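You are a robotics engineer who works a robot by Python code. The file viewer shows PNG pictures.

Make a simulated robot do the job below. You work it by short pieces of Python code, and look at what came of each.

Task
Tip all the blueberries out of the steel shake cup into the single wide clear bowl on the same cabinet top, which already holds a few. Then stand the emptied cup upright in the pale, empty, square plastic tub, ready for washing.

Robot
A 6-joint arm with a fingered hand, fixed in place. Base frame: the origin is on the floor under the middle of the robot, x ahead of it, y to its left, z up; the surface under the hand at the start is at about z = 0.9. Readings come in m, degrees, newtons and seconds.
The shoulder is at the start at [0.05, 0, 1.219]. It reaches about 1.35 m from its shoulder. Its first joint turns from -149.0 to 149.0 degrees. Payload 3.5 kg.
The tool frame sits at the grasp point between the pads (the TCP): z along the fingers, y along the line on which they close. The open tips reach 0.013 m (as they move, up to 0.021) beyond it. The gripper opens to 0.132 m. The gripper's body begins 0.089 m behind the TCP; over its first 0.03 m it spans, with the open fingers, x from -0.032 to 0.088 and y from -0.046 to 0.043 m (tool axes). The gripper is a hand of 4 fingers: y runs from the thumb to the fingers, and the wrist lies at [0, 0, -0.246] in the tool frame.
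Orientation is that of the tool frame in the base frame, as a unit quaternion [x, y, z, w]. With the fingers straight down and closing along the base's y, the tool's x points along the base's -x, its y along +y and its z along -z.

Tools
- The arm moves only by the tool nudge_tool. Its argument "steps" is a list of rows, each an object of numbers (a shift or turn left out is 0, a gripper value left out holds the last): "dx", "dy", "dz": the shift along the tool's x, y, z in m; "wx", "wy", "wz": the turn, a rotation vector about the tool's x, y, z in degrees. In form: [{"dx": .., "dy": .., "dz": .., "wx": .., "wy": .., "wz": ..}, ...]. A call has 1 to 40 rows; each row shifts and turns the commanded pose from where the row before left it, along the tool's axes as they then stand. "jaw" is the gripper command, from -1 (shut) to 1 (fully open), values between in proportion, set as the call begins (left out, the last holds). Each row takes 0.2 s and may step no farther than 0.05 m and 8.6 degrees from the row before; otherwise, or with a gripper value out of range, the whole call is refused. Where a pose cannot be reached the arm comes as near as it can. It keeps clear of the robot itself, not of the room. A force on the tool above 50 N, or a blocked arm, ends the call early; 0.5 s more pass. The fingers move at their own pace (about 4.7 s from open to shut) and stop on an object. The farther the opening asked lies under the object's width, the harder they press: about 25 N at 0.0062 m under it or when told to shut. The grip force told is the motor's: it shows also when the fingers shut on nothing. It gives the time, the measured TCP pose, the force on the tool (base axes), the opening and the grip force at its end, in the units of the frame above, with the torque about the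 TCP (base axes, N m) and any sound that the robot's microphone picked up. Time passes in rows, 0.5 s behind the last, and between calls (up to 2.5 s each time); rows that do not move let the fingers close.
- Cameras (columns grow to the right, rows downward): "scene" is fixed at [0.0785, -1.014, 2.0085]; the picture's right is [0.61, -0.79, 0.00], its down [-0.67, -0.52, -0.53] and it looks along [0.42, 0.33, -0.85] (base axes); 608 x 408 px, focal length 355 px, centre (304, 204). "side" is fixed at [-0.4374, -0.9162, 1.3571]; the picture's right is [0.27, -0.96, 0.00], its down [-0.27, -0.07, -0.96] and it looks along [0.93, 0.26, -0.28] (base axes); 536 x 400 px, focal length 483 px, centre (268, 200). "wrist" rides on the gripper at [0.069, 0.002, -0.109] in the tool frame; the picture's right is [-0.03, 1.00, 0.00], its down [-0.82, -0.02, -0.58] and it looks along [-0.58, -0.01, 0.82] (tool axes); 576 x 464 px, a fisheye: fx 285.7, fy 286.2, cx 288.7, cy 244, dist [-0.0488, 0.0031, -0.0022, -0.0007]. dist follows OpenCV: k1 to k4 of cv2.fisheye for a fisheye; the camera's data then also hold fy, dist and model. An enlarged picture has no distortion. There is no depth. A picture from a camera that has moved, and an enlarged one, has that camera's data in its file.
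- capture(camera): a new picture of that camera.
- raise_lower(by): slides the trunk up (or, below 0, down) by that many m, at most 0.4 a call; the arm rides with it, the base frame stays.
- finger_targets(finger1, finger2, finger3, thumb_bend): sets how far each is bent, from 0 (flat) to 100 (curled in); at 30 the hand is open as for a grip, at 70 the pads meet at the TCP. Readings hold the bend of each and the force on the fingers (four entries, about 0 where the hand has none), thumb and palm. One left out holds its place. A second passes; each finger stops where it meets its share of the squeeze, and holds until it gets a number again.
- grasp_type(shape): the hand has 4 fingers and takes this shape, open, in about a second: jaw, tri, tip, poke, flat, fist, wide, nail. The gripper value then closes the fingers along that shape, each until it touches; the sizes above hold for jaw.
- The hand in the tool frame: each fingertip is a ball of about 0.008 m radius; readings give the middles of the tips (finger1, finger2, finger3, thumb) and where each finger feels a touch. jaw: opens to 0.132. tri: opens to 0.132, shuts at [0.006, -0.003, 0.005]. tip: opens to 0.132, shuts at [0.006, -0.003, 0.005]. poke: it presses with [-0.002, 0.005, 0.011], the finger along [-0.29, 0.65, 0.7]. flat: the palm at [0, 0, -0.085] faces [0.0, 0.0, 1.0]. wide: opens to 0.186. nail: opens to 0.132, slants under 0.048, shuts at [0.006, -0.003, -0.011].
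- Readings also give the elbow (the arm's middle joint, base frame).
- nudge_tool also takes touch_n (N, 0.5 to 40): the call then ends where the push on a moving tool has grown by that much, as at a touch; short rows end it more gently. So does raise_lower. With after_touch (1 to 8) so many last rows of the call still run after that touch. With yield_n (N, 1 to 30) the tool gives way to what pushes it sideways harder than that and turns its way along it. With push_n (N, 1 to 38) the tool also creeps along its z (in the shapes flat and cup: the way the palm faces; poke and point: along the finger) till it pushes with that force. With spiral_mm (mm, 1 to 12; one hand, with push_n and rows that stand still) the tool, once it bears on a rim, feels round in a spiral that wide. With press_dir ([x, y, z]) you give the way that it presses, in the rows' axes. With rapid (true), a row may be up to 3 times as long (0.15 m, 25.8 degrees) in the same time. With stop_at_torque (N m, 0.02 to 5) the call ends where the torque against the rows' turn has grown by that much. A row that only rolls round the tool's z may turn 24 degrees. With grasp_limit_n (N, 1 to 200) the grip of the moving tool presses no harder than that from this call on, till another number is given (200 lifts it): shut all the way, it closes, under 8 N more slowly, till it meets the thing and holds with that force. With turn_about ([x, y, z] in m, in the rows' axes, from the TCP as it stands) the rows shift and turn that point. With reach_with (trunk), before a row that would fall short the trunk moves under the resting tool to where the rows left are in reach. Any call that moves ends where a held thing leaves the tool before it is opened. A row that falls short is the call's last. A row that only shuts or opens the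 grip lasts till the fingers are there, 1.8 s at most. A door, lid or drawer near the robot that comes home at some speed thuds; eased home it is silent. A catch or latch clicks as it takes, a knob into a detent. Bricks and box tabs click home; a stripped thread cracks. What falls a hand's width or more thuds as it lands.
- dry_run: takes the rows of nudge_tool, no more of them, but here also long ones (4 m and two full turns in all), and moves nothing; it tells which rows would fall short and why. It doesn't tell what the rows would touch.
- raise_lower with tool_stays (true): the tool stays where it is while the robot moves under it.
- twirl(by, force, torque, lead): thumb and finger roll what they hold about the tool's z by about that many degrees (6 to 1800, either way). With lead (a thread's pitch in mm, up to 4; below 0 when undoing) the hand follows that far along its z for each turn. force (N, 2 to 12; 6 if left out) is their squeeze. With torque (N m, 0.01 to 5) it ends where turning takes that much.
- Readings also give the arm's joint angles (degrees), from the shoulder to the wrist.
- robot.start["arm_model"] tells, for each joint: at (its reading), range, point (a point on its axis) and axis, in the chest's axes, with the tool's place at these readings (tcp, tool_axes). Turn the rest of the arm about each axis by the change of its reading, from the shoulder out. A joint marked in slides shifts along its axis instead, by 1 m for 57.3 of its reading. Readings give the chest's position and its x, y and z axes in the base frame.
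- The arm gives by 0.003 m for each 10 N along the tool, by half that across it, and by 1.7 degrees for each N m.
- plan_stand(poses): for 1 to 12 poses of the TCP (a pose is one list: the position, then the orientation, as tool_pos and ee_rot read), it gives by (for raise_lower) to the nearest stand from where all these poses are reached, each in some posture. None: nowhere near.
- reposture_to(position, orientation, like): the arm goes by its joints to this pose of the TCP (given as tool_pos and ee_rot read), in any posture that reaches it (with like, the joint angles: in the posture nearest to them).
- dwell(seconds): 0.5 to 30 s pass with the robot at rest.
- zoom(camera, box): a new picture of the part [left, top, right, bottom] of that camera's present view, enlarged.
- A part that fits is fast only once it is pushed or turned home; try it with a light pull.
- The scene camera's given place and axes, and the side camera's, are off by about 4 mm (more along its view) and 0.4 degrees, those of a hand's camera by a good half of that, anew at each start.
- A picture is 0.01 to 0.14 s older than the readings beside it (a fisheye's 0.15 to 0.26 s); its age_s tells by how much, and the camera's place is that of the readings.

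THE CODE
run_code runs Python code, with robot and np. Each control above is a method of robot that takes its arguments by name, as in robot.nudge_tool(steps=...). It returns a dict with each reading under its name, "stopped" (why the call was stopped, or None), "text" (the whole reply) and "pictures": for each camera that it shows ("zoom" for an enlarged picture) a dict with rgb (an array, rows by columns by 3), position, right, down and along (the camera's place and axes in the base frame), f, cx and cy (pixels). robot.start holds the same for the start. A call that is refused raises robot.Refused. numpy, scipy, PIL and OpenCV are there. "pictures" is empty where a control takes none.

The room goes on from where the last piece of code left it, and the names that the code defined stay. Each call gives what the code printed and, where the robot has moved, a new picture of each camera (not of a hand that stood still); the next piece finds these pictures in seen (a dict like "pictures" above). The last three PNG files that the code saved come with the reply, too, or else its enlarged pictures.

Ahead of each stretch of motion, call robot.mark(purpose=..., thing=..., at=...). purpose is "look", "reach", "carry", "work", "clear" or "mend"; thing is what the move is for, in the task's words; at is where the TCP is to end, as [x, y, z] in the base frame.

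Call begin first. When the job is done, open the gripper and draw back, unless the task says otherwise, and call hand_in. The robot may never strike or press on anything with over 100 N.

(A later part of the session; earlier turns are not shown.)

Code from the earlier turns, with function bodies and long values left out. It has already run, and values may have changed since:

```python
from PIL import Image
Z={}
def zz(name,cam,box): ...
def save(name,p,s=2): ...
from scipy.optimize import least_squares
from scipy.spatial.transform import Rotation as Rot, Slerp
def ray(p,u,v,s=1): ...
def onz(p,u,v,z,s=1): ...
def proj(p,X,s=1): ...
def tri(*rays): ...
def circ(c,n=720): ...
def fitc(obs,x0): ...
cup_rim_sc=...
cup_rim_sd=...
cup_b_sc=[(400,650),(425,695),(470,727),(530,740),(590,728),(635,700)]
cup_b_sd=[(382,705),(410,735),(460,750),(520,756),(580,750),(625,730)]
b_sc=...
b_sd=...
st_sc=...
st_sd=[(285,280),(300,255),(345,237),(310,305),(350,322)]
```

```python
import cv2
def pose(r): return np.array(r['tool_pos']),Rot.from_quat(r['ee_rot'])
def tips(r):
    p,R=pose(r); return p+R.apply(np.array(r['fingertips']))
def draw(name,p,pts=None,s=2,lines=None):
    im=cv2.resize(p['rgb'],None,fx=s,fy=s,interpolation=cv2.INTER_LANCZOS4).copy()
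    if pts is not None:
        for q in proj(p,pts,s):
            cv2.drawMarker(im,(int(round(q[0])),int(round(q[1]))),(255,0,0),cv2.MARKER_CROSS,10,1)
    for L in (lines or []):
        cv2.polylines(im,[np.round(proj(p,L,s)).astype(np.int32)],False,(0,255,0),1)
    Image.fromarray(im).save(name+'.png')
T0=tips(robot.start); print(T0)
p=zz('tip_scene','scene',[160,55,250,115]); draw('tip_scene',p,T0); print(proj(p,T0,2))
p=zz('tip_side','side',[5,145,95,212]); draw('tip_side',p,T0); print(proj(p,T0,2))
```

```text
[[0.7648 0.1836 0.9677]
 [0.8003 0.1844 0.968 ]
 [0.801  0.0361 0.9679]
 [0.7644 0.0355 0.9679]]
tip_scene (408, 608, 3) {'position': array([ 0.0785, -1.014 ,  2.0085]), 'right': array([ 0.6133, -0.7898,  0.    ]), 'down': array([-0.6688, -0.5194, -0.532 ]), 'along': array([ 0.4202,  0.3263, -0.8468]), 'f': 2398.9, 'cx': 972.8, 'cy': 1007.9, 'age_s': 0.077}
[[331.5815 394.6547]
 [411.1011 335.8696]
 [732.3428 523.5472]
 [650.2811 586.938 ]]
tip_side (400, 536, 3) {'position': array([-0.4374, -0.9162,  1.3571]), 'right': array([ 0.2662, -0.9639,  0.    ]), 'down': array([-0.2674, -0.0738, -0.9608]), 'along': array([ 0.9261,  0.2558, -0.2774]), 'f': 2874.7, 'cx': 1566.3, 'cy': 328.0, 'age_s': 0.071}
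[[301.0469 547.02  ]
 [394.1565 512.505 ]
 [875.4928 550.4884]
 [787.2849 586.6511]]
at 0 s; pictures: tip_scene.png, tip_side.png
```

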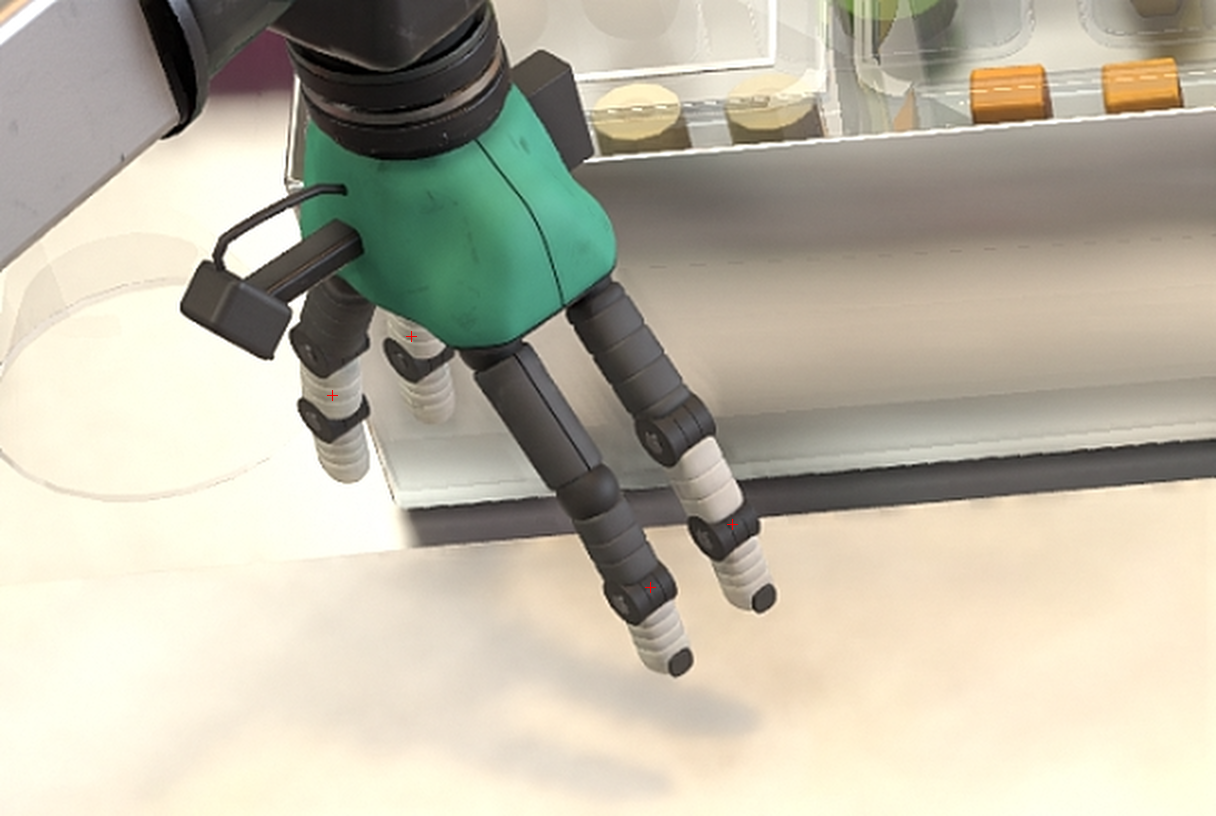

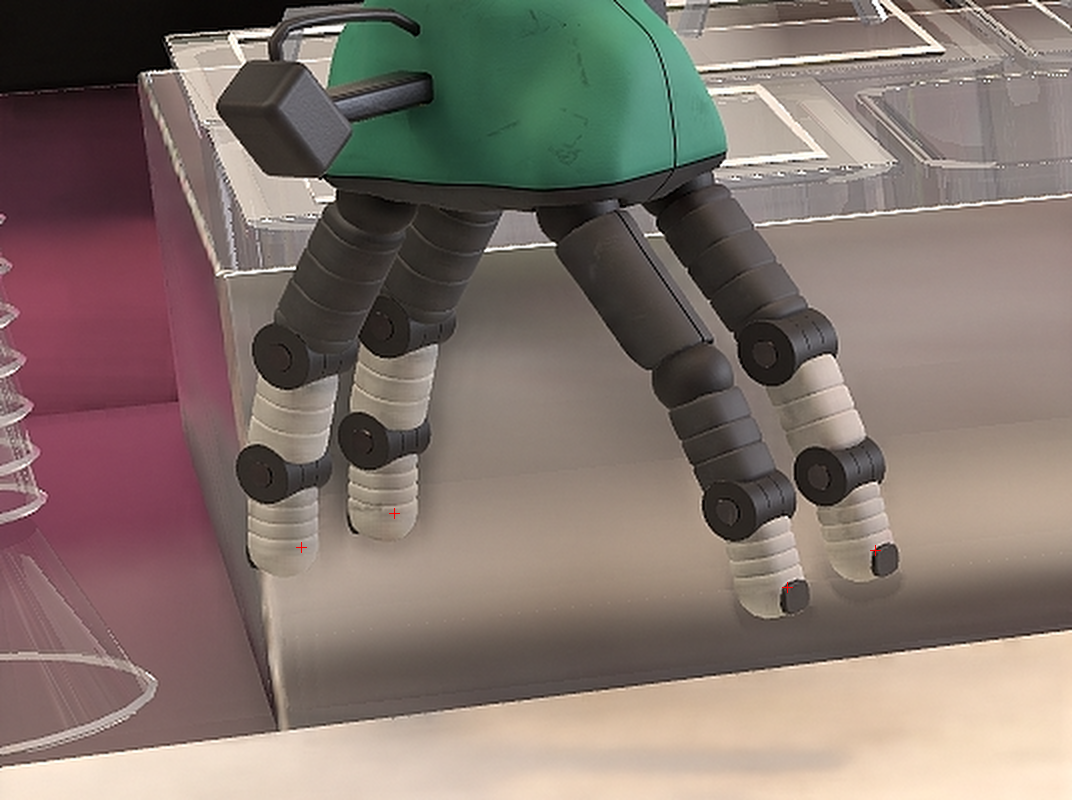

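```python
def camname(n): return 'scene' if 'scene' in n else 'side'
def corr(p,x):
    q=dict(p); R=Rot.from_rotvec(x[3:6])
    q['position']=np.array(p['position'])+x[:3]
    for k in('right','down','along'): q[k]=R.apply(np.array(p[k]))
    return q
known=[('tip_scene',(346,459),T0[0]),('tip_scene',(431,401),T0[1]),('tip_scene',(748,586),T0[2]),('tip_scene',(665,649),T0[3]),
('tip_side',(284,544),T0[0]),('tip_side',(384,509),T0[1]),('tip_side',(862,549),T0[2]),('tip_side',(769,584),T0[3])]
ties=[('bowl_scene',(1068,180),'bowl_side',(836,305),4),('bowl_scene',(1081,77),'bowl_side',(826,179),3),('bowl_scene',(618,598),'bowl_side',(596,498),2),('bowl_scene',(457,529),'bowl_side',(390,489),2),
('straw_scene',(490,159),'straw_side',(399,102),2),('straw_scene',(558,399),'straw_side',(555,153),2),('straw_scene',(871,360),'straw_side',(731,118),2),('straw_scene',(790,123),'straw_side',(570,70),2)]
circs=[[('cup_scene',cup_rim_sc),('cup_side',cup_rim_sd)],[('bowl_scene',b_sc),('bowl_side',b_sd)]]
def BA():
    X0=np.concatenate([np.zeros(12)]+[tri(ray(Z[a],*pa,2),ray(Z[b],*pb,2))[0] for a,pa,b,pb,_ in ties]+[[.633,-.803,1.027,.048],[.996,-.533,.94,.073]])
    def res(x):
        C={'scene':x[:6],'side':x[6:12]}; r=[]
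        P={n:corr(Z[n],C[camname(n)]) for n in Z if 'wrist' not in n}
        for c in C:
            p=robot.start['pictures'][c]
            r+= [C[c][:3]@p['right']/.004,C[c][:3]@p['down']/.004,C[c][:3]@p['along']/.008]+list(C[c][3:]/np.radians(.4))
        for n,uv,X in known: r+=list((proj(P[n],X,2)[0]-uv)/4)
        for i,(a,pa,b,pb,sg) in enumerate(ties):
            X=x[12+3*i:15+3*i]; r+=list((proj(P[a],X,2)[0]-pa)/sg)+list((proj(P[b],X,2)[0]-pb)/sg)
        k=12+3*len(ties)
        for i,ob in enumerate(circs):
            c=x[k+4*i:k+4*i+4]
            for n,pts in ob:
                q=proj(P[n],circ(c,361),2)
                for pt in pts:
                    j=np.argmin(np.linalg.norm((q[:-1]+q[1:])/2-pt,axis=1)); t=q[j+1]-q[j]; t/=np.linalg.norm(t); e=np.array(pt)-q[j]
                    r.append((t[0]*e[1]-t[1]*e[0])/3)
        return np.array(r)
    o=least_squares(res,X0,x_scale=0.001)
    cov=np.linalg.inv(o.jac.T@o.jac); sd=np.sqrt(np.diag(cov))
    return o,sd
o,sd=BA(); x=o.x; CC={'scene':x[:6],'side':x[6:12]}
print(np.sqrt(np.mean(o.fun**2)),x[:3],np.degrees(x[3:6]),x[6:9],np.degrees(x[9:12]))
print(x[12:-8].reshape(-1,3)); print(x[-8:].reshape(2,4),sd[-8:])
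def P(n): return corr(Z[n],CC[camname(n)])
tub=[]
for a,b in [((272,155),(228,180)),((775,100),(605,68)),((910,625),(1072,265)),((372,695),(680,424))]:
    t=tri(ray(P('tub_scene'),*a,2),ray(P('tub_side'),*b,2)); tub.append(t[0]); print('tub rim',t)
tub=np.array(tub); print(tub.mean(0))
print('tub base',tri(ray(P('tub_scene'),338,724,2),ray(P('tub_side'),625,765,2)))
for z in (0.855,0.86,0.865):
    pts=np.array([onz(P('cup_scene'),*q,z,2) for q in cup_b_sc]+[onz(P('cup_side'),*q,z,2) for q in cup_b_sd])
    oo=least_squares(lambda c:np.linalg.norm(pts[:,:2]-c[:2],axis=1)-c[2],[.65,-.8,.03]); print(z,oo.x,np.std(oo.fun))
print('stack top ring',fitc([(P('stack_scene'),st_sc,2),(P('cup_side'),st_sd,2)],[.8,-.75,.9,.05]))
```

```text
0.3913302741529256 [0.0006 0.0029 0.0006] [ 0.4548 -0.3947 -0.0203] [-0.0017 -0.0034 -0.0019] [-0.1387 -0.1923 -0.0129]
[[ 1.2509 -0.5598  0.8603]
 [ 1.2546 -0.5546  0.8998]
 [ 0.9894 -0.5505  0.8776]
 [ 0.9826 -0.4945  0.8774]
 [ 0.5984 -0.9484  1.0717]
 [ 0.5523 -0.9936  1.0719]
 [ 0.6078 -1.0489  1.0719]
 [ 0.6532 -1.0032  1.072 ]]
[[ 0.6458 -0.7951  1.0256  0.0496]
 [ 1.02   -0.5202  0.9347  0.0743]] [0.0035 0.0025 0.003  0.0003 0.0041 0.0025 0.0029 0.0004]
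tub rim (array([ 0.3986, -0.9076,  0.9764]), [0.0005, 0.0005])
tub rim (array([ 0.5269, -1.0383,  0.9792]), [0.0022, 0.0022])
tub rim (array([ 0.3974, -1.1614,  0.9807]), [0.0009, 0.0009])
tub rim (array([ 0.2712, -1.0344,  0.9768]), [0.0007, 0.0007])
[ 0.3985 -1.0354  0.9782]
tub base (array([ 0.2769, -1.0324,  0.8627]), [0.0007, 0.0007])
0.855 [ 0.6518 -0.7944  0.0343] 0.0031939343612621797
0.86 [ 0.6469 -0.7949  0.0352] 0.0005863652053955341
0.865 [ 0.6404 -0.7957  0.0353] 0.003022263918565328
stack top ring (array([ 0.8299, -0.7581,  0.9167,  0.0583]), np.float64(0.3636220846188304), array([ 0.8299, -0.7582,  0.9167,  0.0582]))
at 0 s; pictures: none, as the robot has not moved
```

```python
Z['full_scene']=robot.start['pictures']['scene'];Z['full_side']=robot.start['pictures']['side']
p0,R0=pose(robot.start)
def uv(X): return np.array([(X[0]+X[1])/2**.5,(X[0]-X[1])/2**.5,X[2]])
for nm,a,b in [('f3 k2',(724,530),(840,472)),('f3 k1',(675,430),(787,346)),('f3 base',(592,300),(682,200)),('f1 k2',(333,417),(284,472)),('f1 k1',(330,345),(304,352))]:
    X,e=tri(ray(P('tip_scene'),*a,2),ray(P('tip_side'),*b,2)); print(nm,R0.inv().apply(X-p0),e)
for z in (1.09,1.1,1.11,1.12,1.13): print('box',R0.inv().apply(onz(P('tip_scene'),570,65,z,2)-p0),R0.inv().apply(onz(P('tip_scene'),541,50,z,2)-p0),R0.inv().apply(onz(P('tip_scene'),592,155,z-.035,2)-p0))
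print('post',[uv(onz(P('full_scene'),520,322,z)) for z in (1.03,1.07)])
print('pipe end',[uv(onz(P('full_scene'),470,279,z)) for z in (1.3,1.4,1.5,1.6)])
print('rail front',uv(onz(P('full_scene'),265,86,.9)))
print('counter front',uv(onz(P('full_scene'),292,128,.86)),uv(onz(P('full_scene'),330,389,.86)))
print('stack top',[uv(onz(P('stack_scene'),620,243,z,2)) for z in (.95,.97,.99)])
AM=robot.start['arm_model']
def ik(p,R):
    M=R.as_matrix(); w=p-0.2463*M[:,2]; d=w[:2]-[0.05,0]; az=np.arctan2(d[1],d[0]); r=np.linalg.norm(d)
    L=Rot.from_euler('z',-az).as_matrix()@M; z=L[:,2]
    j5=-np.arccos(z[0]); j4=np.arctan2(z[1],-z[2])
    B=(Rot.from_euler('x',j4)*Rot.from_euler('y',-(j5+np.pi/2))).as_matrix()
    K=B.T@L; xx=K[:,0]; j6=-90-np.degrees(np.arctan2(-xx[1],-xx[0])); j6=(j6+180)%360-180
    return np.array([-np.degrees(az),w[2],r,np.degrees(j4),np.degrees(j5),j6])
def fk(q):
    R=Rot.from_euler('z',-q[0],degrees=True)*Rot.from_euler('x',q[3],degrees=True)*Rot.from_euler('y',-(q[4]+90),degrees=True)*Rot.from_euler('z',-(q[5]+90),degrees=True)*Rot.from_quat([0,1,0,0])
    a=-np.radians(q[0]); w=np.array([0.05+q[2]*np.cos(a),q[2]*np.sin(a),q[1]])
    return w+0.2463*R.as_matrix()[:,2],R
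q0=ik(p0,R0); print(q0,fk(q0)[0],fk(q0)[1].as_quat())
def grip_R(az,pitch):
    a,t=np.radians([az,pitch]); f=np.array([np.cos(a),np.sin(a),0]); up=np.array([0,0,1.])
    z=np.cos(t)*f-np.sin(t)*up; x=np.sin(t)*f+np.cos(t)*up
    return Rot.from_matrix(np.c_[x,np.cross(z,x),z])
def rows(start,poses):
    p,R=start; out=[]
    for p2,R2 in poses:
        d=R.inv().apply(p2-p); w=(R.inv()*R2).as_rotvec(degrees=True)
        out.append(dict(zip(('dx','dy','dz','wx','wy','wz'),map(float,np.r_[d,w])))); p,R=p2,R2
    return out
def mx(rs): return max(np.linalg.norm([r['dx'],r['dy'],r['dz']]) for r in rs),max(np.linalg.norm([r['wx'],r['wy'],r['wz']]) for r in rs),len(rs)
CUP=np.array([0.646,-0.795,0.86])
Rg=grip_R(-53,30); zg=Rg.as_matrix()[:,2]
pg=CUP+[0,0,0.125]-0.011*zg
ppre=pg-0.105*zg
q1=ik(ppre,Rg); print(q1,ik(pg,Rg),ppre)
def ease(n,a=0.2):
    t=np.linspace(0,1,2001); v=np.minimum(1,np.minimum(t,1-t)/a); v=np.sin(v*np.pi/2); s=np.cumsum(v); s=(s-s[0])/(s[-1]-s[0]); return np.interp(np.arange(1,n+1)/n,t,s)
path=[fk(q0+(q1-q0)*s) for s in ease(34)]
rs=rows((p0,R0),path); print(mx(rs))
for p,R in path[::3]: print(uv(p))
print(robot.dry_run(steps=rs)['text'])
```

```text
f3 k2 [-0.0181 -0.0702 -0.0156] [0.0002, 0.0002]
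f3 k1 [-0.0182 -0.0584 -0.0483] [0.0001, 0.0001]
f3 base [-0.0181 -0.0327 -0.085 ] [0.0009, 0.0009]
f1 k2 [ 0.0202  0.0691 -0.0152] [0.0002, 0.0002]
f1 k1 [ 0.0191  0.0585 -0.0475] [0.0, 0.0]
box [-0.0677  0.0167 -0.1172] [-0.0674  0.0293 -0.1172] [-0.0695  0.0209 -0.0822]
box [-0.0592  0.0043 -0.1272] [-0.059   0.0168 -0.1272] [-0.0614  0.009  -0.0922]
box [-0.0508 -0.008  -0.1372] [-0.0506  0.0043 -0.1372] [-0.0533 -0.003  -0.1022]
box [-0.0424 -0.0204 -0.1472] [-0.0422 -0.0082 -0.1472] [-0.0452 -0.0149 -0.1122]
box [-0.034  -0.0328 -0.1572] [-0.0337 -0.0207 -0.1572] [-0.037  -0.0269 -0.1222]
post [array([-0.4835,  1.3783,  1.03  ]), array([-0.4907,  1.3535,  1.07  ])]
pipe end [array([-0.4352,  1.147 ,  1.3   ]), array([-0.4668,  1.094 ,  1.4   ]), array([-0.4983,  1.0409,  1.5   ]), array([-0.5299,  0.9879,  1.6   ])]
rail front [0.7291 0.7581 0.9   ]
counter front [0.4806 0.8583 0.86  ] [-0.5642  0.856   0.86  ]
stack top [array([0.0978, 1.1337, 0.95  ]), array([0.0835, 1.1268, 0.97  ]), array([0.0692, 1.12  , 0.99  ])]
[ -8.5468   1.2191   0.7408   0.     -90.     -81.5678] [0.7826 0.1101 0.9728] [-0.001  1.     0.     0.   ]
[ 53.207    1.1661   0.6798   0.3585 -30.0006  89.586 ] [ 53.1826   1.1136   0.7708   0.3162 -30.0005  89.6348] [ 0.5855 -0.7148  1.043 ]
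(np.float64(0.03314291343538533), np.float64(8.254048040073435), 34)
[0.63   0.4786 0.9726]
[0.6108 0.5202 0.9701]
[0.5705 0.591  0.9678]
[0.5176 0.6625 0.9681]
[0.4548 0.7283 0.9711]
[0.3829 0.7867 0.9769]
[0.3026 0.8363 0.9851]
[0.2152 0.8756 0.9958]
[0.1221 0.9033 1.0086]
[0.0251 0.9185 1.0234]
[-0.0585  0.9211  1.0373]
[-0.0914  0.9195  1.043 ]
would fall short: row 4, 6, 9 (row 4: the arm can't take that pose from this posture; short by 0.021 m and 6.0 degrees; no clear posture reaches the last pose from here; with reach_with the robot looks for a place from which the rows are in reach)
fingertips at the last pose, as now bent (base frame): [[0.532, -0.77, 1.056], [0.521, -0.755, 1.025], [0.64, -0.667, 1.025], [0.651, -0.681, 1.056]]
at 0 s; pictures: scene, wrist, side
```

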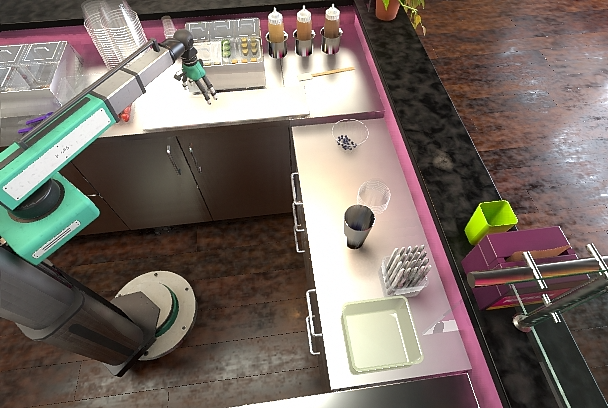

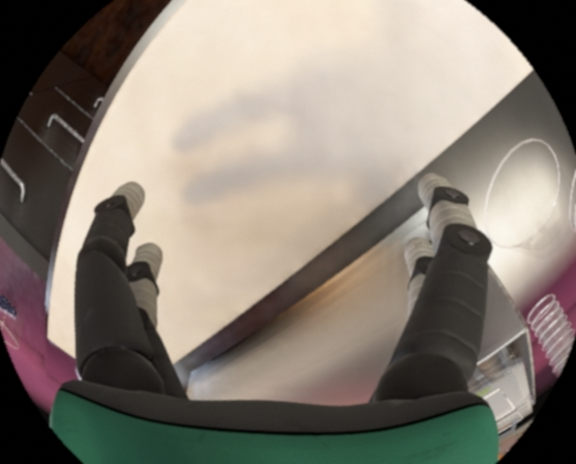

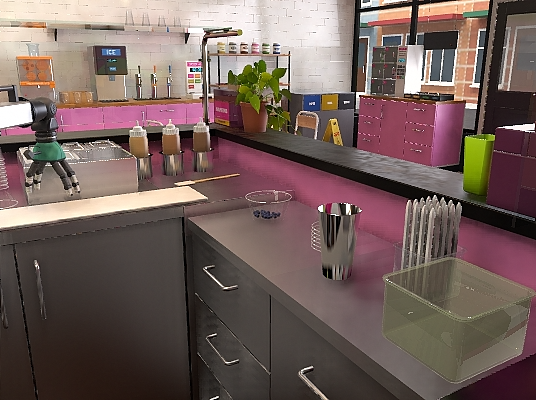

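```python
def dr(label,rs):
    try: print(label,'->',robot.dry_run(steps=rs)['text'].split('\n')[0])
    except robot.Refused as e: print(label,'refused',e)
for d in (0.002,0.005,0.01,0.02,0.03,0.05,0.08,0.15,-0.01,-0.03,-0.05,-0.08):
    dr(f'dz {d}',[{'dz':d}])
dr('20x0.01',[{'dz':0.01}]*20)
dr('8x-0.01',[{'dz':-0.01}]*8)
qq=q1.copy(); qq[1]=q0[1]
dr('const height',rows((p0,R0),[fk(q0+(qq-q0)*s) for s in ease(34)]))
for i in (0,2,4,5):
    qq=q0.copy(); qq[i]=q1[i]
    dr(f'joint {i}',rows((p0,R0),[fk(q0+(qq-q0)*s) for s in ease(34)]))
print(robot.plan_stand(poses=[list(ppre)+list(Rg.as_quat())])['text'])
print(robot.plan_stand(poses=[list(pg)+list(Rg.as_quat())])['text'])
print(robot.plan_stand(poses=[list(ppre)+list(Rg.as_quat()),list(pg)+list(Rg.as_quat())])['text'])
```

```text
dz 0.002 -> every row is in reach
dz 0.005 -> would fall short: row 1 (row 1: the arm can't take that pose from this posture; short by 0.005 m and 0.0 degrees; no clear posture reaches the last pose from here; with reach_with the robot looks for a place from which the rows are in reach)
dz 0.01 -> would fall short: row 1 (row 1: the arm can't take that pose from this posture; short by 0.01 m and 0.0 degrees; no clear posture reaches the last pose from here; with reach_with the robot looks for a place from which the rows are in reach)
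dz 0.02 -> would fall short: row 1 (row 1: the arm can't take that pose from this posture; short by 0.02 m and 0.0 degrees; no clear posture reaches the last pose from here; with reach_with the robot looks for a place from which the rows are in reach)
dz 0.03 -> would fall short: row 1 (row 1: the arm can't take that pose from this posture; short by 0.03 m and 0.0 degrees; no clear posture reaches the last pose from here; with reach_with the robot looks for a place from which the rows are in reach)
dz 0.05 -> would fall short: row 1 (row 1: the arm can't take that pose from this posture; short by 0.049 m and 0.0 degrees; the last pose is in reach with the trunk moved by -0.05 m; with reach_with the robot looks for a place from which the rows are in reach)
dz 0.08 -> would fall short: row 1 (row 1: the arm can't take that pose from this posture; short by 0.079 m and 0.0 degrees; no clear posture reaches the last pose from here; with reach_with the robot looks for a place from which the rows are in reach)
dz 0.15 -> would fall short: row 1 (row 1: the arm can't take that pose from this posture; short by 0.149 m and 0.0 degrees; the last pose is in reach with the trunk moved by -0.15 m; with reach_with the robot looks for a place from which the rows are in reach)
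dz -0.01 -> would fall short: row 1 (row 1: the arm can't take that pose from this posture; short by 0.01 m and 0.0 degrees; no clear posture reaches the last pose from here; with reach_with the robot looks for a place from which the rows are in reach)
dz -0.03 -> would fall short: row 1 (row 1: the arm can't take that pose from this posture; short by 0.03 m and 0.0 degrees; no clear posture reaches the last pose from here; with reach_with the robot looks for a place from which the rows are in reach)
dz -0.05 -> would fall short: row 1 (row 1: the arm can't take that pose from this posture; short by 0.051 m and 0.0 degrees; the last pose is in reach with the trunk moved by 0.05 m; with reach_with the robot looks for a place from which the rows are in reach)
dz -0.08 -> would fall short: row 1 (row 1: the arm can't take that pose from this posture; short by 0.081 m and 0.0 degrees; no clear posture reaches the last pose from here; with reach_with the robot looks for a place from which the rows are in reach)
20x0.01 -> would fall short: row 1, 2, 3, 4, 5, 6, 7, 8, 9, 10, 11, 12, 13, 14, 15, 16, 17, 18, 19, 20 (row 1: the arm can't take that pose from this posture; short by 0.01 m and 0.0 degrees; the last pose is in reach with the trunk moved by -0.2 m; with reach_with the robot looks for a place from which the rows are in reach)
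8x-0.01 -> would fall short: row 1, 2, 3, 4, 5, 6, 7, 8 (row 1: the arm can't take that pose from this posture; short by 0.01 m and 0.0 degrees; no clear posture reaches the last pose from here; with reach_with the robot looks for a place from which the rows are in reach)
const height -> every row is in reach
joint 0 -> every row is in reach
joint 2 -> every row is in reach
joint 4 -> every row is in reach
joint 5 -> every row is in reach
by: None
by: None
by: None
at 0 s; pictures: scene, wrist, side
```

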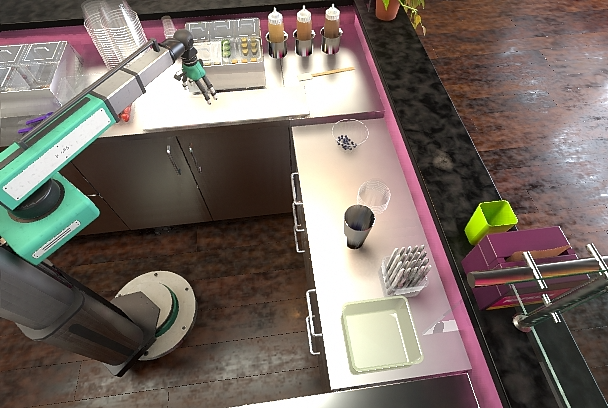

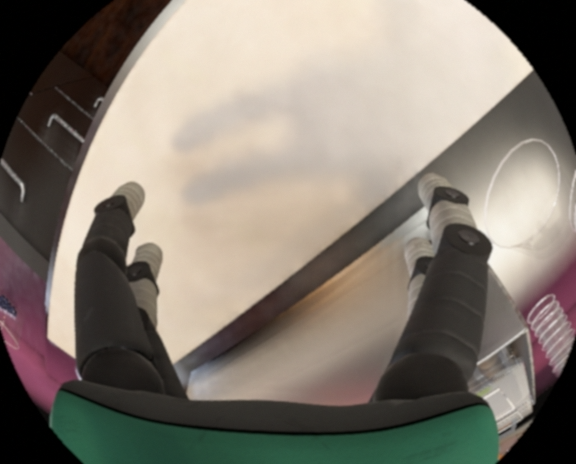

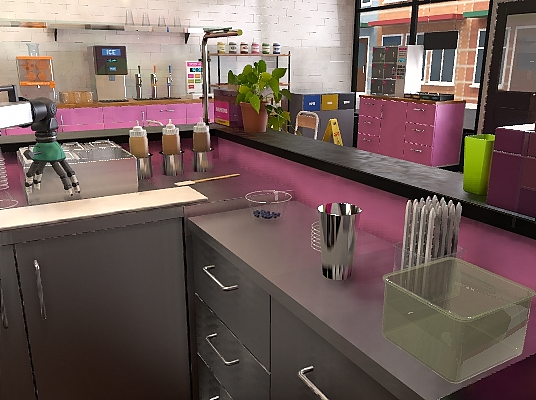

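```python
TH=25.; GH=0.128
azc=np.degrees(np.arctan2(CUP[1],CUP[0]-0.05))
Rg=grip_R(azc,TH); zg=Rg.as_matrix()[:,2]
pg=CUP+[0,0,GH]-0.010*zg
qg=ik(pg,Rg); print(pg,qg)
cmd=(np.array([0.7821,0.11,1.219-0.2463]),Rot.from_quat([0,1,0,0]))
q0=ik(*cmd); q1=qg.copy(); q1[1]=q0[1]
n=36
sA=ease(n,0.22); sW=np.r_[ease(n-3,0.15),1,1,1]
Q=[np.r_[q0[:3]+(q1-q0)[:3]*a,q0[3:]+(q1-q0)[3:]*w] for a,w in zip(sA,sW)]
path=[fk(q) for q in Q]; rs=rows(cmd,path); print(mx(rs))
OT=np.array([[.018,.074,.005],[-.018,.074,.005],[-.018,-.074,.005],[.018,-.074,.005],[.088,0,-.11]])
for p,R in path[::2]:
    W=np.array([uv(w) for w in p+R.apply(OT)]); print(uv(p),'max u %.3f max v %.3f min z %.3f'%(W[:,0].max(),W[:,1].max(),W[:,2].min()))
dr('approach',rs)
```

```text
[ 0.6406 -0.7877  0.9922] [ 53.1416   1.0963   0.7613   0.     -25.      90.    ]
(np.float64(0.03569898225352624), np.float64(8.13046468229603), 36)
[0.6305 0.4783 0.9727] max u 0.696 max v 0.543 min z 0.968
[0.6273 0.5017 0.973 ] max u 0.698 max v 0.559 min z 0.966
[0.6171 0.5433 0.9746] max u 0.693 max v 0.588 min z 0.963
[0.5967 0.5946 0.9777] max u 0.672 max v 0.622 min z 0.961
[0.5686 0.648  0.9822] max u 0.644 max v 0.677 min z 0.959
[0.5354 0.6999 0.9881] max u 0.609 max v 0.745 min z 0.958
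[0.4971 0.7497 0.9954] max u 0.563 max v 0.808 min z 0.959
[0.454  0.7968 1.004 ] max u 0.506 max v 0.862 min z 0.963
[0.4061 0.8406 1.0139] max u 0.464 max v 0.908 min z 0.968
[0.3538 0.8807 1.025 ] max u 0.416 max v 0.945 min z 0.974
[0.2974 0.9164 1.0373] max u 0.358 max v 0.977 min z 0.984
[0.2373 0.9474 1.0507] max u 0.293 max v 1.003 min z 0.998
[0.1739 0.9731 1.065 ] max u 0.241 max v 1.020 min z 1.017
[0.1078 0.9932 1.0803] max u 0.182 max v 1.028 min z 1.039
[0.0397 1.0074 1.0963] max u 0.116 max v 1.029 min z 1.064
[-0.0245  1.014   1.1097] max u 0.050 max v 1.029 min z 1.087
[-0.0741  1.0132  1.1149] max u -0.000 max v 1.033 min z 1.096
[-0.1007  1.0104  1.1149] max u -0.027 max v 1.033 min z 1.096
approach -> every row is in reach
at 0 s; pictures: scene, wrist, side
```

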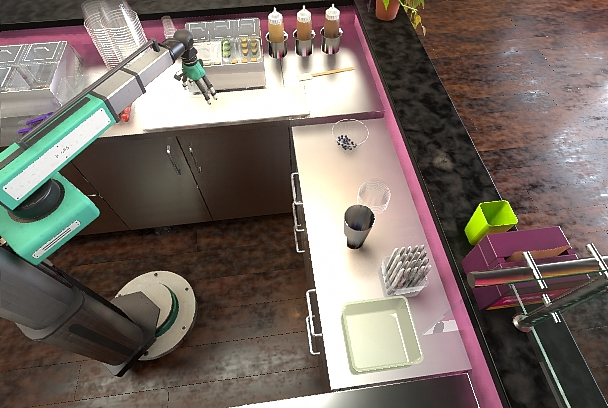

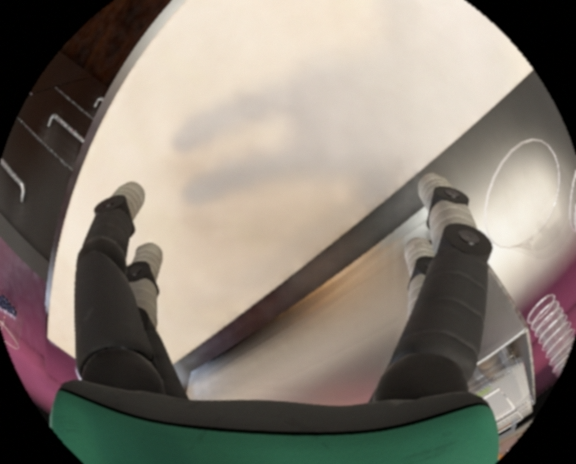

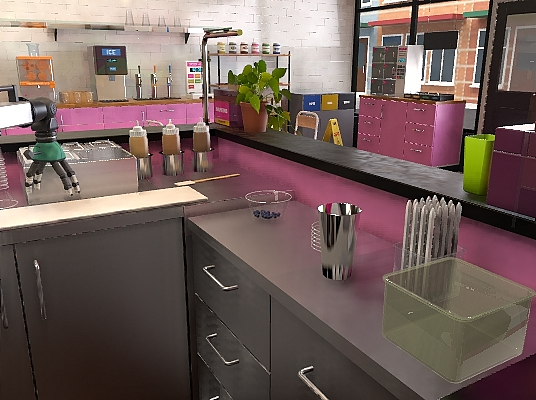

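```python
robot.mark(purpose='reach',thing='steel shake cup',at=[float(v) for v in pg])
r=robot.nudge_tool(steps=rs); cmd=path[-1]; rA=r
print(r['text']); print(cmd[0],cmd[1].as_quat())
```

```text
time_s: 7.6
tool_pos: [0.6409, -0.7867, 1.1146]
ee_rot: [0.755, -0.377, 0.479, 0.242]
force: [0.0, 0.1, -0.1]
wrist_torque: [0.02, -0.01, 0.01]
gripper_width: 0.132
gripper_force: 0.3
shape: jaw
bend: [30.0, 30.0, 30.0, 30.0]
finger forces: [0.0, 0.1, 0.0, 0.0, 0.0, 0.0]
fingertips: [[0.0177, 0.0735, 0.0051], [-0.0178, 0.0743, 0.0048], [-0.0183, -0.074, 0.0049], [0.0183, -0.0746, 0.0049]]
joint angles: [53.1, 0.0, 7.6, 8.5, -0.3, -25.1, 90.1]
elbow: [0.4464, -0.5269, 1.2192]
joints allow a turn about the tool's z of: [80.0, -260.0]
trunk travel left (down, up): [-0.884, 0.086]
chest position: [-0.0004, -0.0007, 1.219]
chest axes: [[1.0, 0.0, 0.0], [0.0, 1.0, 0.0], [0.0, 0.0, 1.0]]
[ 0.6406 -0.7877  1.1149] [ 0.7543 -0.3773  0.4806  0.2403]
at 8 s; pictures: scene, wrist, side
```

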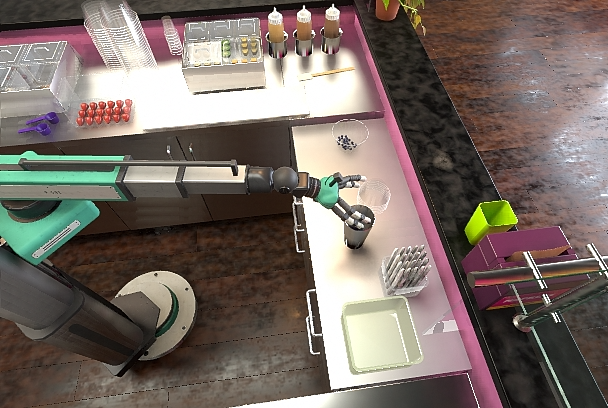

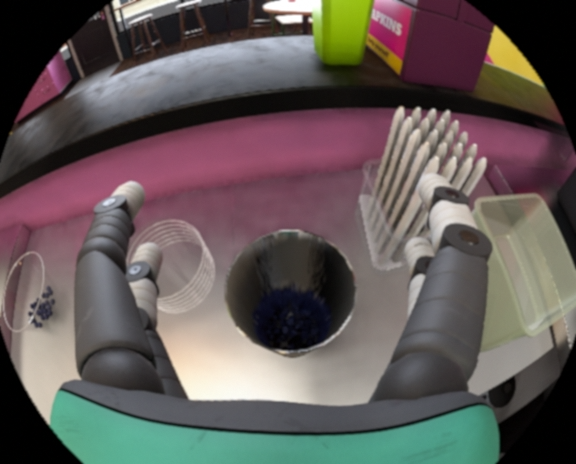

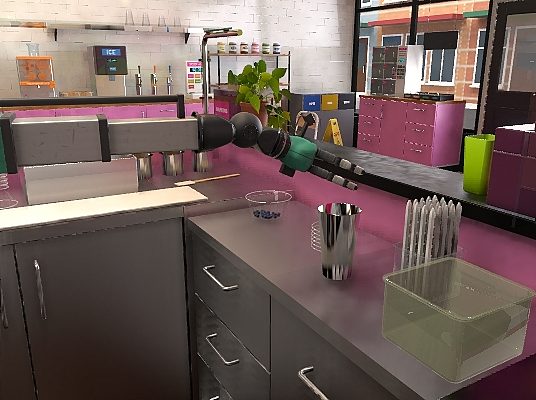

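```python
T1=tips(rA)
p=zz('cup_wrist','wrist',[200,215,380,370]); draw('cup_wrist',p,None,2,[circ([0.6458,-0.7951,1.0256,0.0496],60),circ([0.6458,-0.7951,.865,0.034],60)])
zz('tip1_scene','scene',[300,165,390,225]); draw('tip1_scene',P('tip1_scene'),T1); print(proj(P('tip1_scene'),T1,2))
zz('tip1_side','side',[255,110,375,200]); draw('tip1_side',P('tip1_side'),T1); print(proj(P('tip1_side'),T1,2))
```

```text
cup_wrist (576, 576, 3) {'position': array([ 0.5968, -0.7318,  1.2239]), 'right': array([-0.8063, -0.5912, -0.0191]), 'down': array([-0.5064,  0.7068, -0.4938]), 'along': array([ 0.3055, -0.3885, -0.8693]), 'f': 808.5, 'cx': 283.3, 'cy': 129.1, 'age_s': 0.238}
tip1_scene (408, 608, 3) {'position': array([ 0.0785, -1.014 ,  2.0085]), 'right': array([ 0.6133, -0.7898,  0.    ]), 'down': array([-0.6688, -0.5194, -0.532 ]), 'along': array([ 0.4202,  0.3263, -0.8468]), 'f': 2398.9, 'cx': 27.0, 'cy': 264.8, 'age_s': 0.082}
[[903.5293 759.4658]
 [811.4578 835.9779]
 [767.6624 283.308 ]
 [853.4518 196.792 ]]
tip1_side (400, 536, 3) {'position': array([-0.4374, -0.9162,  1.3571]), 'right': array([ 0.2662, -0.9639,  0.    ]), 'down': array([-0.2674, -0.0738, -0.9608]), 'along': array([ 0.9261,  0.2558, -0.2774]), 'f': 2145.3, 'cx': 59.1, 'cy': 400.0, 'age_s': 0.076}
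[[932.0176 551.4452]
 [871.9966 686.4091]
 [588.2519 563.6509]
 [641.9411 439.7926]]
at 8 s; pictures: cup_wrist.png, tip1_scene.png, tip1_side.png
```

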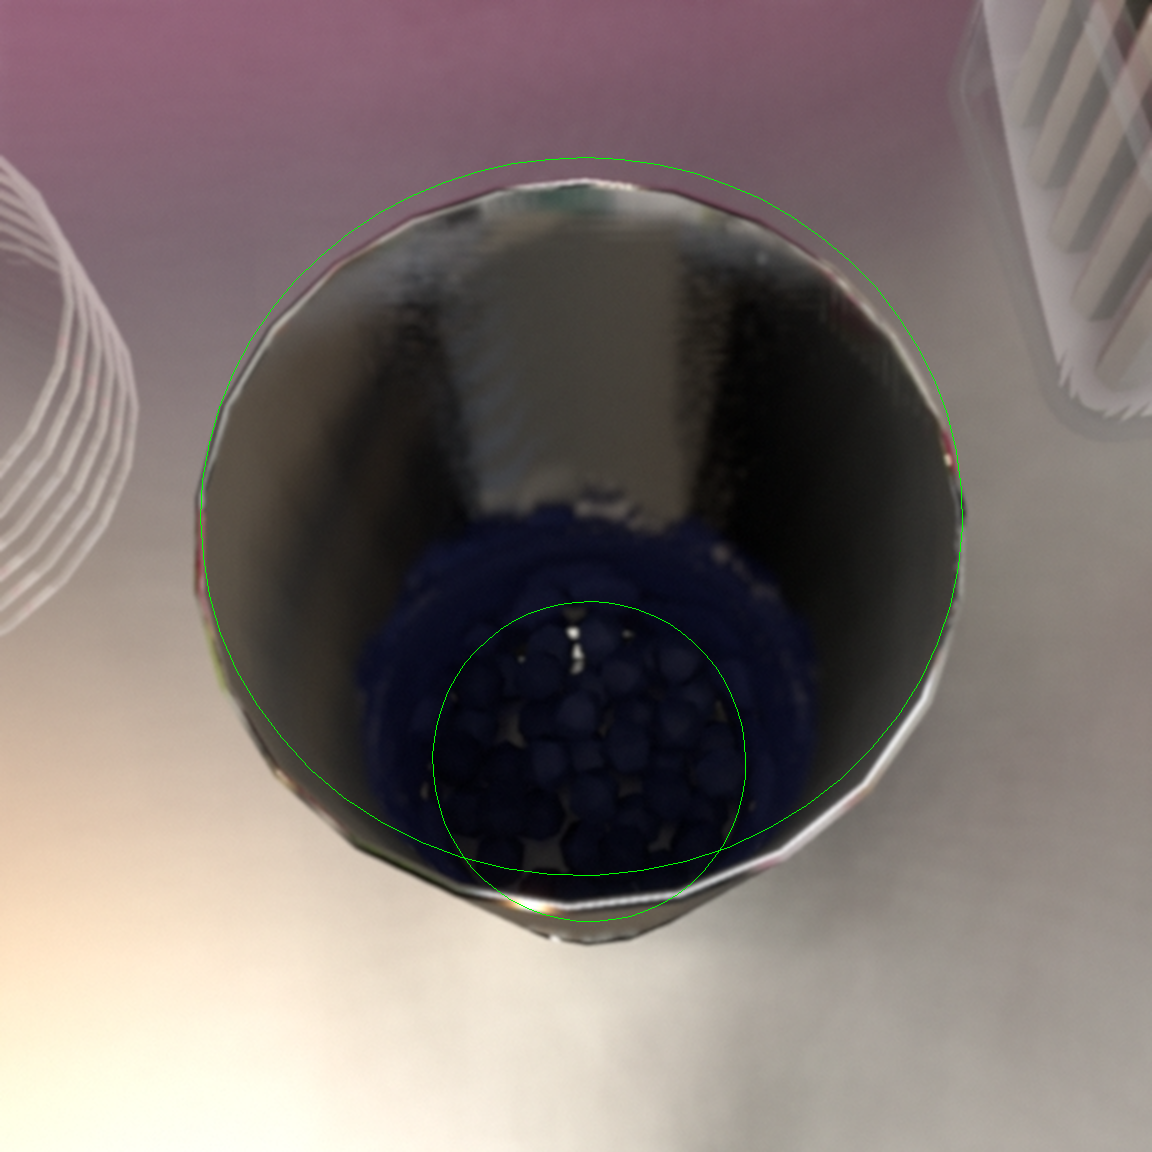

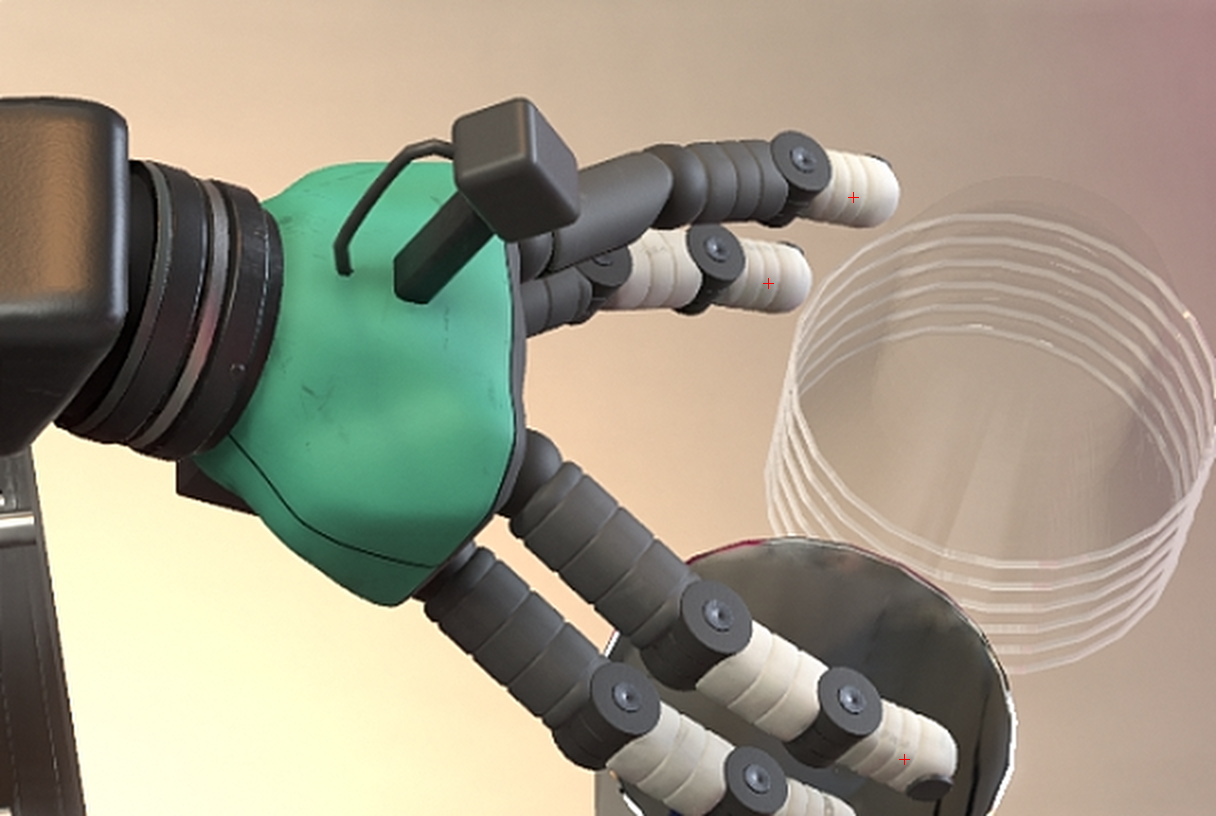

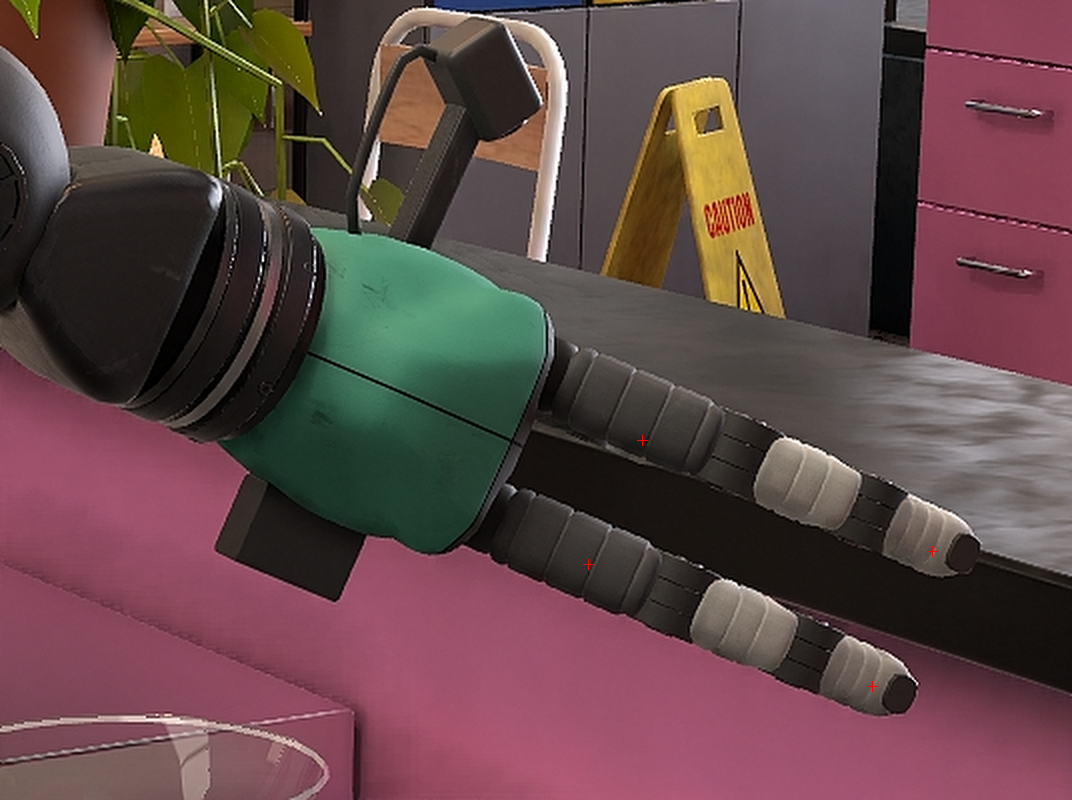

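```python
known+=[('tip1_scene',(921,756),T1[0]),('tip1_scene',(778,278),T1[2]),('tip1_scene',(866,191),T1[3]),('tip1_side',(944,543),T1[0]),('tip1_side',(884,682),T1[1])]
o,sd=BA(); x=o.x; CC={'scene':x[:6],'side':x[6:12]}
print(np.sqrt(np.mean(o.fun**2)),x[:3],np.degrees(x[3:6]),x[6:9],np.degrees(x[9:12]))
print(x[12:-8].reshape(-1,3)); print(x[-8:].reshape(2,4),sd[-8:])
cupc,bowlc=x[-8:].reshape(2,4)
tub=np.array([tri(ray(P('tub_scene'),*a,2),ray(P('tub_side'),*b,2))[0] for a,b in [((272,155),(228,180)),((775,100),(605,68)),((910,625),(1072,265)),((372,695),(680,424))]]); print(tub,tub.mean(0))
wr=[(198,540),(228,405),(275,325),(410,222),(590,182),(755,228),(890,332),(948,460),(962,560),(935,685),(865,785),(780,853),(680,893),(570,907),(465,890),(280,778),(215,660)]
pts=np.array([onz(Z['cup_wrist'],*q,cupc[2],2) for q in wr]); oo=least_squares(lambda c:np.linalg.norm(pts[:,:2]-c[:2],axis=1)-c[2],[.65,-.8,.05]); print('wrist fit',oo.x)
pA,RA=pose(rA)
for q in [(215,550),(337,601),(440,553)]:
    oo_,d=ray(P('tip1_side'),*q,2); ol=RA.inv().apply(oo_-pA); dl=RA.inv().apply(d)
    for yy in (0.01,0.035):
        X=ol+dl*(yy-ol[1])/dl[1]; print(q,X,'rel base',RA.apply(X))
# tub edges from the scene view
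for q in [(500,128),(500,113),(310,420),(296,420),(842,350),(858,350),(620,650),(620,675)]:
    print(q,uv(onz(P('tub_scene'),*q,tub[:,2].mean(),2)))
```

```text
0.40846191025365775 [ 0.0013  0.0047 -0.0045] [ 0.5951 -0.3497 -0.1215] [ 0.0008  0.0001 -0.0035] [-0.0566 -0.1457 -0.0716]
[[ 1.2471 -0.5588  0.8597]
 [ 1.2509 -0.5537  0.8991]
 [ 0.9866 -0.5492  0.8772]
 [ 0.98   -0.4934  0.877 ]
 [ 0.5962 -0.9454  1.0705]
 [ 0.5502 -0.9904  1.0707]
 [ 0.6053 -1.0455  1.0706]
 [ 0.6506 -1.0001  1.0707]]
[[ 0.6437 -0.7927  1.0247  0.0494]
 [ 1.0172 -0.5192  0.9341  0.074 ]] [0.001  0.0005 0.0009 0.0002 0.0022 0.001  0.0015 0.0003]
[[ 0.3973 -0.9043  0.9758]
 [ 0.5247 -1.0347  0.9783]
 [ 0.3955 -1.157   0.9798]
 [ 0.2702 -1.0304  0.9762]] [ 0.3969 -1.0316  0.9775]
wrist fit [ 0.6439 -0.7919  0.0494]
(215, 550) [-0.0526  0.01   -0.1423] rel base [-0.0985  0.1152  0.0128]
(215, 550) [-0.0516  0.035  -0.1544] rel base [-0.1248  0.1086  0.0188]
(337, 601) [-0.0528  0.01   -0.1065] rel base [-0.0792  0.0892 -0.0026]
(337, 601) [-0.0518  0.035  -0.1195] rel base [-0.106   0.0833  0.0039]
(440, 553) [-0.0322  0.01   -0.0857] rel base [-0.0626  0.0671  0.0072]
(440, 553) [-0.0318  0.035  -0.0992] rel base [-0.0899  0.0619  0.0134]
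(500, 128) [-0.3594  1.003   0.9775]
(500, 113) [-0.354   1.0043  0.9775]
(310, 420) [-0.4499  0.9156  0.9775]
(296, 420) [-0.4493  0.9108  0.9775]
(842, 350) [-0.4506  1.1024  0.9775]
(858, 350) [-0.4513  1.1079  0.9775]
(620, 650) [-0.5341  1.0023  0.9775]
(620, 675) [-0.5414  1.0005  0.9775]
at 8 s; pictures: none, as the robot has not moved
```

```python
def lift(by,**k):
    global cmd
    r=robot.raise_lower(by=float(by),**k); cmd=(cmd[0]+[0,0,by],cmd[1]); return r
r=lift(-0.123); print(r['text'])
if r['stopped'] is None and np.linalg.norm(r['force'])<3 and max(r['finger forces'])<1:
    r=robot.nudge_tool(steps=[{}]*3,jaw=-1); print(r['text'])
rG=r
zz('g_side','side',[270,170,400,290]); draw('g_side',P('g_side'),tips(r),2,[circ(cupc,60)])
zz('g_scene','scene',[300,185,405,255]); draw('g_scene',P('g_scene'),tips(r),2,[circ(cupc,60)])
```

```text
time_s: 9.5
tool_pos: [0.6411, -0.7857, 0.9917]
ee_rot: [0.755, -0.377, 0.479, 0.242]
force: [0.0, -0.2, 0.0]
wrist_torque: [-0.01, 0.0, -0.01]
gripper_width: 0.132
gripper_force: 0.0
shape: jaw
bend: [30.0, 30.0, 30.0, 30.0]
finger forces: [0.0, 0.1, 0.1, 0.1, 0.1, 0.0]
fingertips: [[0.0177, 0.0735, 0.0051], [-0.0178, 0.0743, 0.0048], [-0.0183, -0.074, 0.0049], [0.0183, -0.0746, 0.0049]]
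joint angles: [53.1, 0.0, 7.6, 8.5, -0.4, -25.1, 90.1]
elbow: [0.4477, -0.5295, 1.0959]
trunk travel left (down, up): [-0.761, 0.209]
chest position: [0.0001, -0.0003, 1.096]
chest axes: [[1.0, 0.0, 0.0], [0.0, 1.0, 0.0], [0.0, 0.0, 1.0]]
time_s: 12.7
tool_pos: [0.6413, -0.786, 0.9923]
ee_rot: [0.756, -0.376, 0.479, 0.24]
force: [0.3, 0.4, 1.4]
mean force: [0.08, 0.1, 0.17]
wrist_torque: [0.08, 0.06, 0.02]
gripper_width: 0.0822
gripper_force: 24.5
shape: jaw
bend: [42.0, 45.0, 48.0, 45.0]
finger forces: [23.2, 21.0, 20.8, 0.0, 23.6, 0.0]
fingertips: [[0.0182, 0.0535, 0.0064], [-0.018, 0.0497, 0.0053], [-0.018, -0.0446, 0.0044], [0.0196, -0.0502, 0.0048]]
touch: [[0.0175, 0.0484, 0.0042], [-0.0165, 0.0449, 0.0066], [-0.0179, -0.0395, 0.0064], [0.0192, -0.0462, 0.0004]]
joint angles: [53.0, 0.0, 7.6, 8.5, -0.4, -25.2, 90.2]
elbow: [0.4477, -0.5295, 1.0959]
joints allow a turn about the tool's z of: [80.0, -260.0]
trunk travel left (down, up): [-0.761, 0.209]
chest position: [0.0001, -0.0002, 1.0961]
chest axes: [[1.0, 0.0, 0.0], [0.0, 1.0, -0.0001], [0.0, 0.0001, 1.0]]
g_side (400, 536, 3) {'position': array([-0.4374, -0.9162,  1.3571]), 'right': array([ 0.2662, -0.9639,  0.    ]), 'down': array([-0.2674, -0.0738, -0.9608]), 'along': array([ 0.9261,  0.2558, -0.2774]), 'f': 1609.0, 'cx': 44.7, 'cy': 100.0, 'age_s': 0.086}
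g_scene (408, 608, 3) {'position': array([ 0.0785, -1.014 ,  2.0085]), 'right': array([ 0.6133, -0.7898,  0.    ]), 'down': array([-0.6688, -0.5194, -0.532 ]), 'along': array([ 0.4202,  0.3263, -0.8468]), 'f': 2056.2, 'cx': 23.2, 'cy': 111.4, 'age_s': 0.092}
at 13 s; pictures: scene, wrist, side, g_side.png, g_scene.png
```

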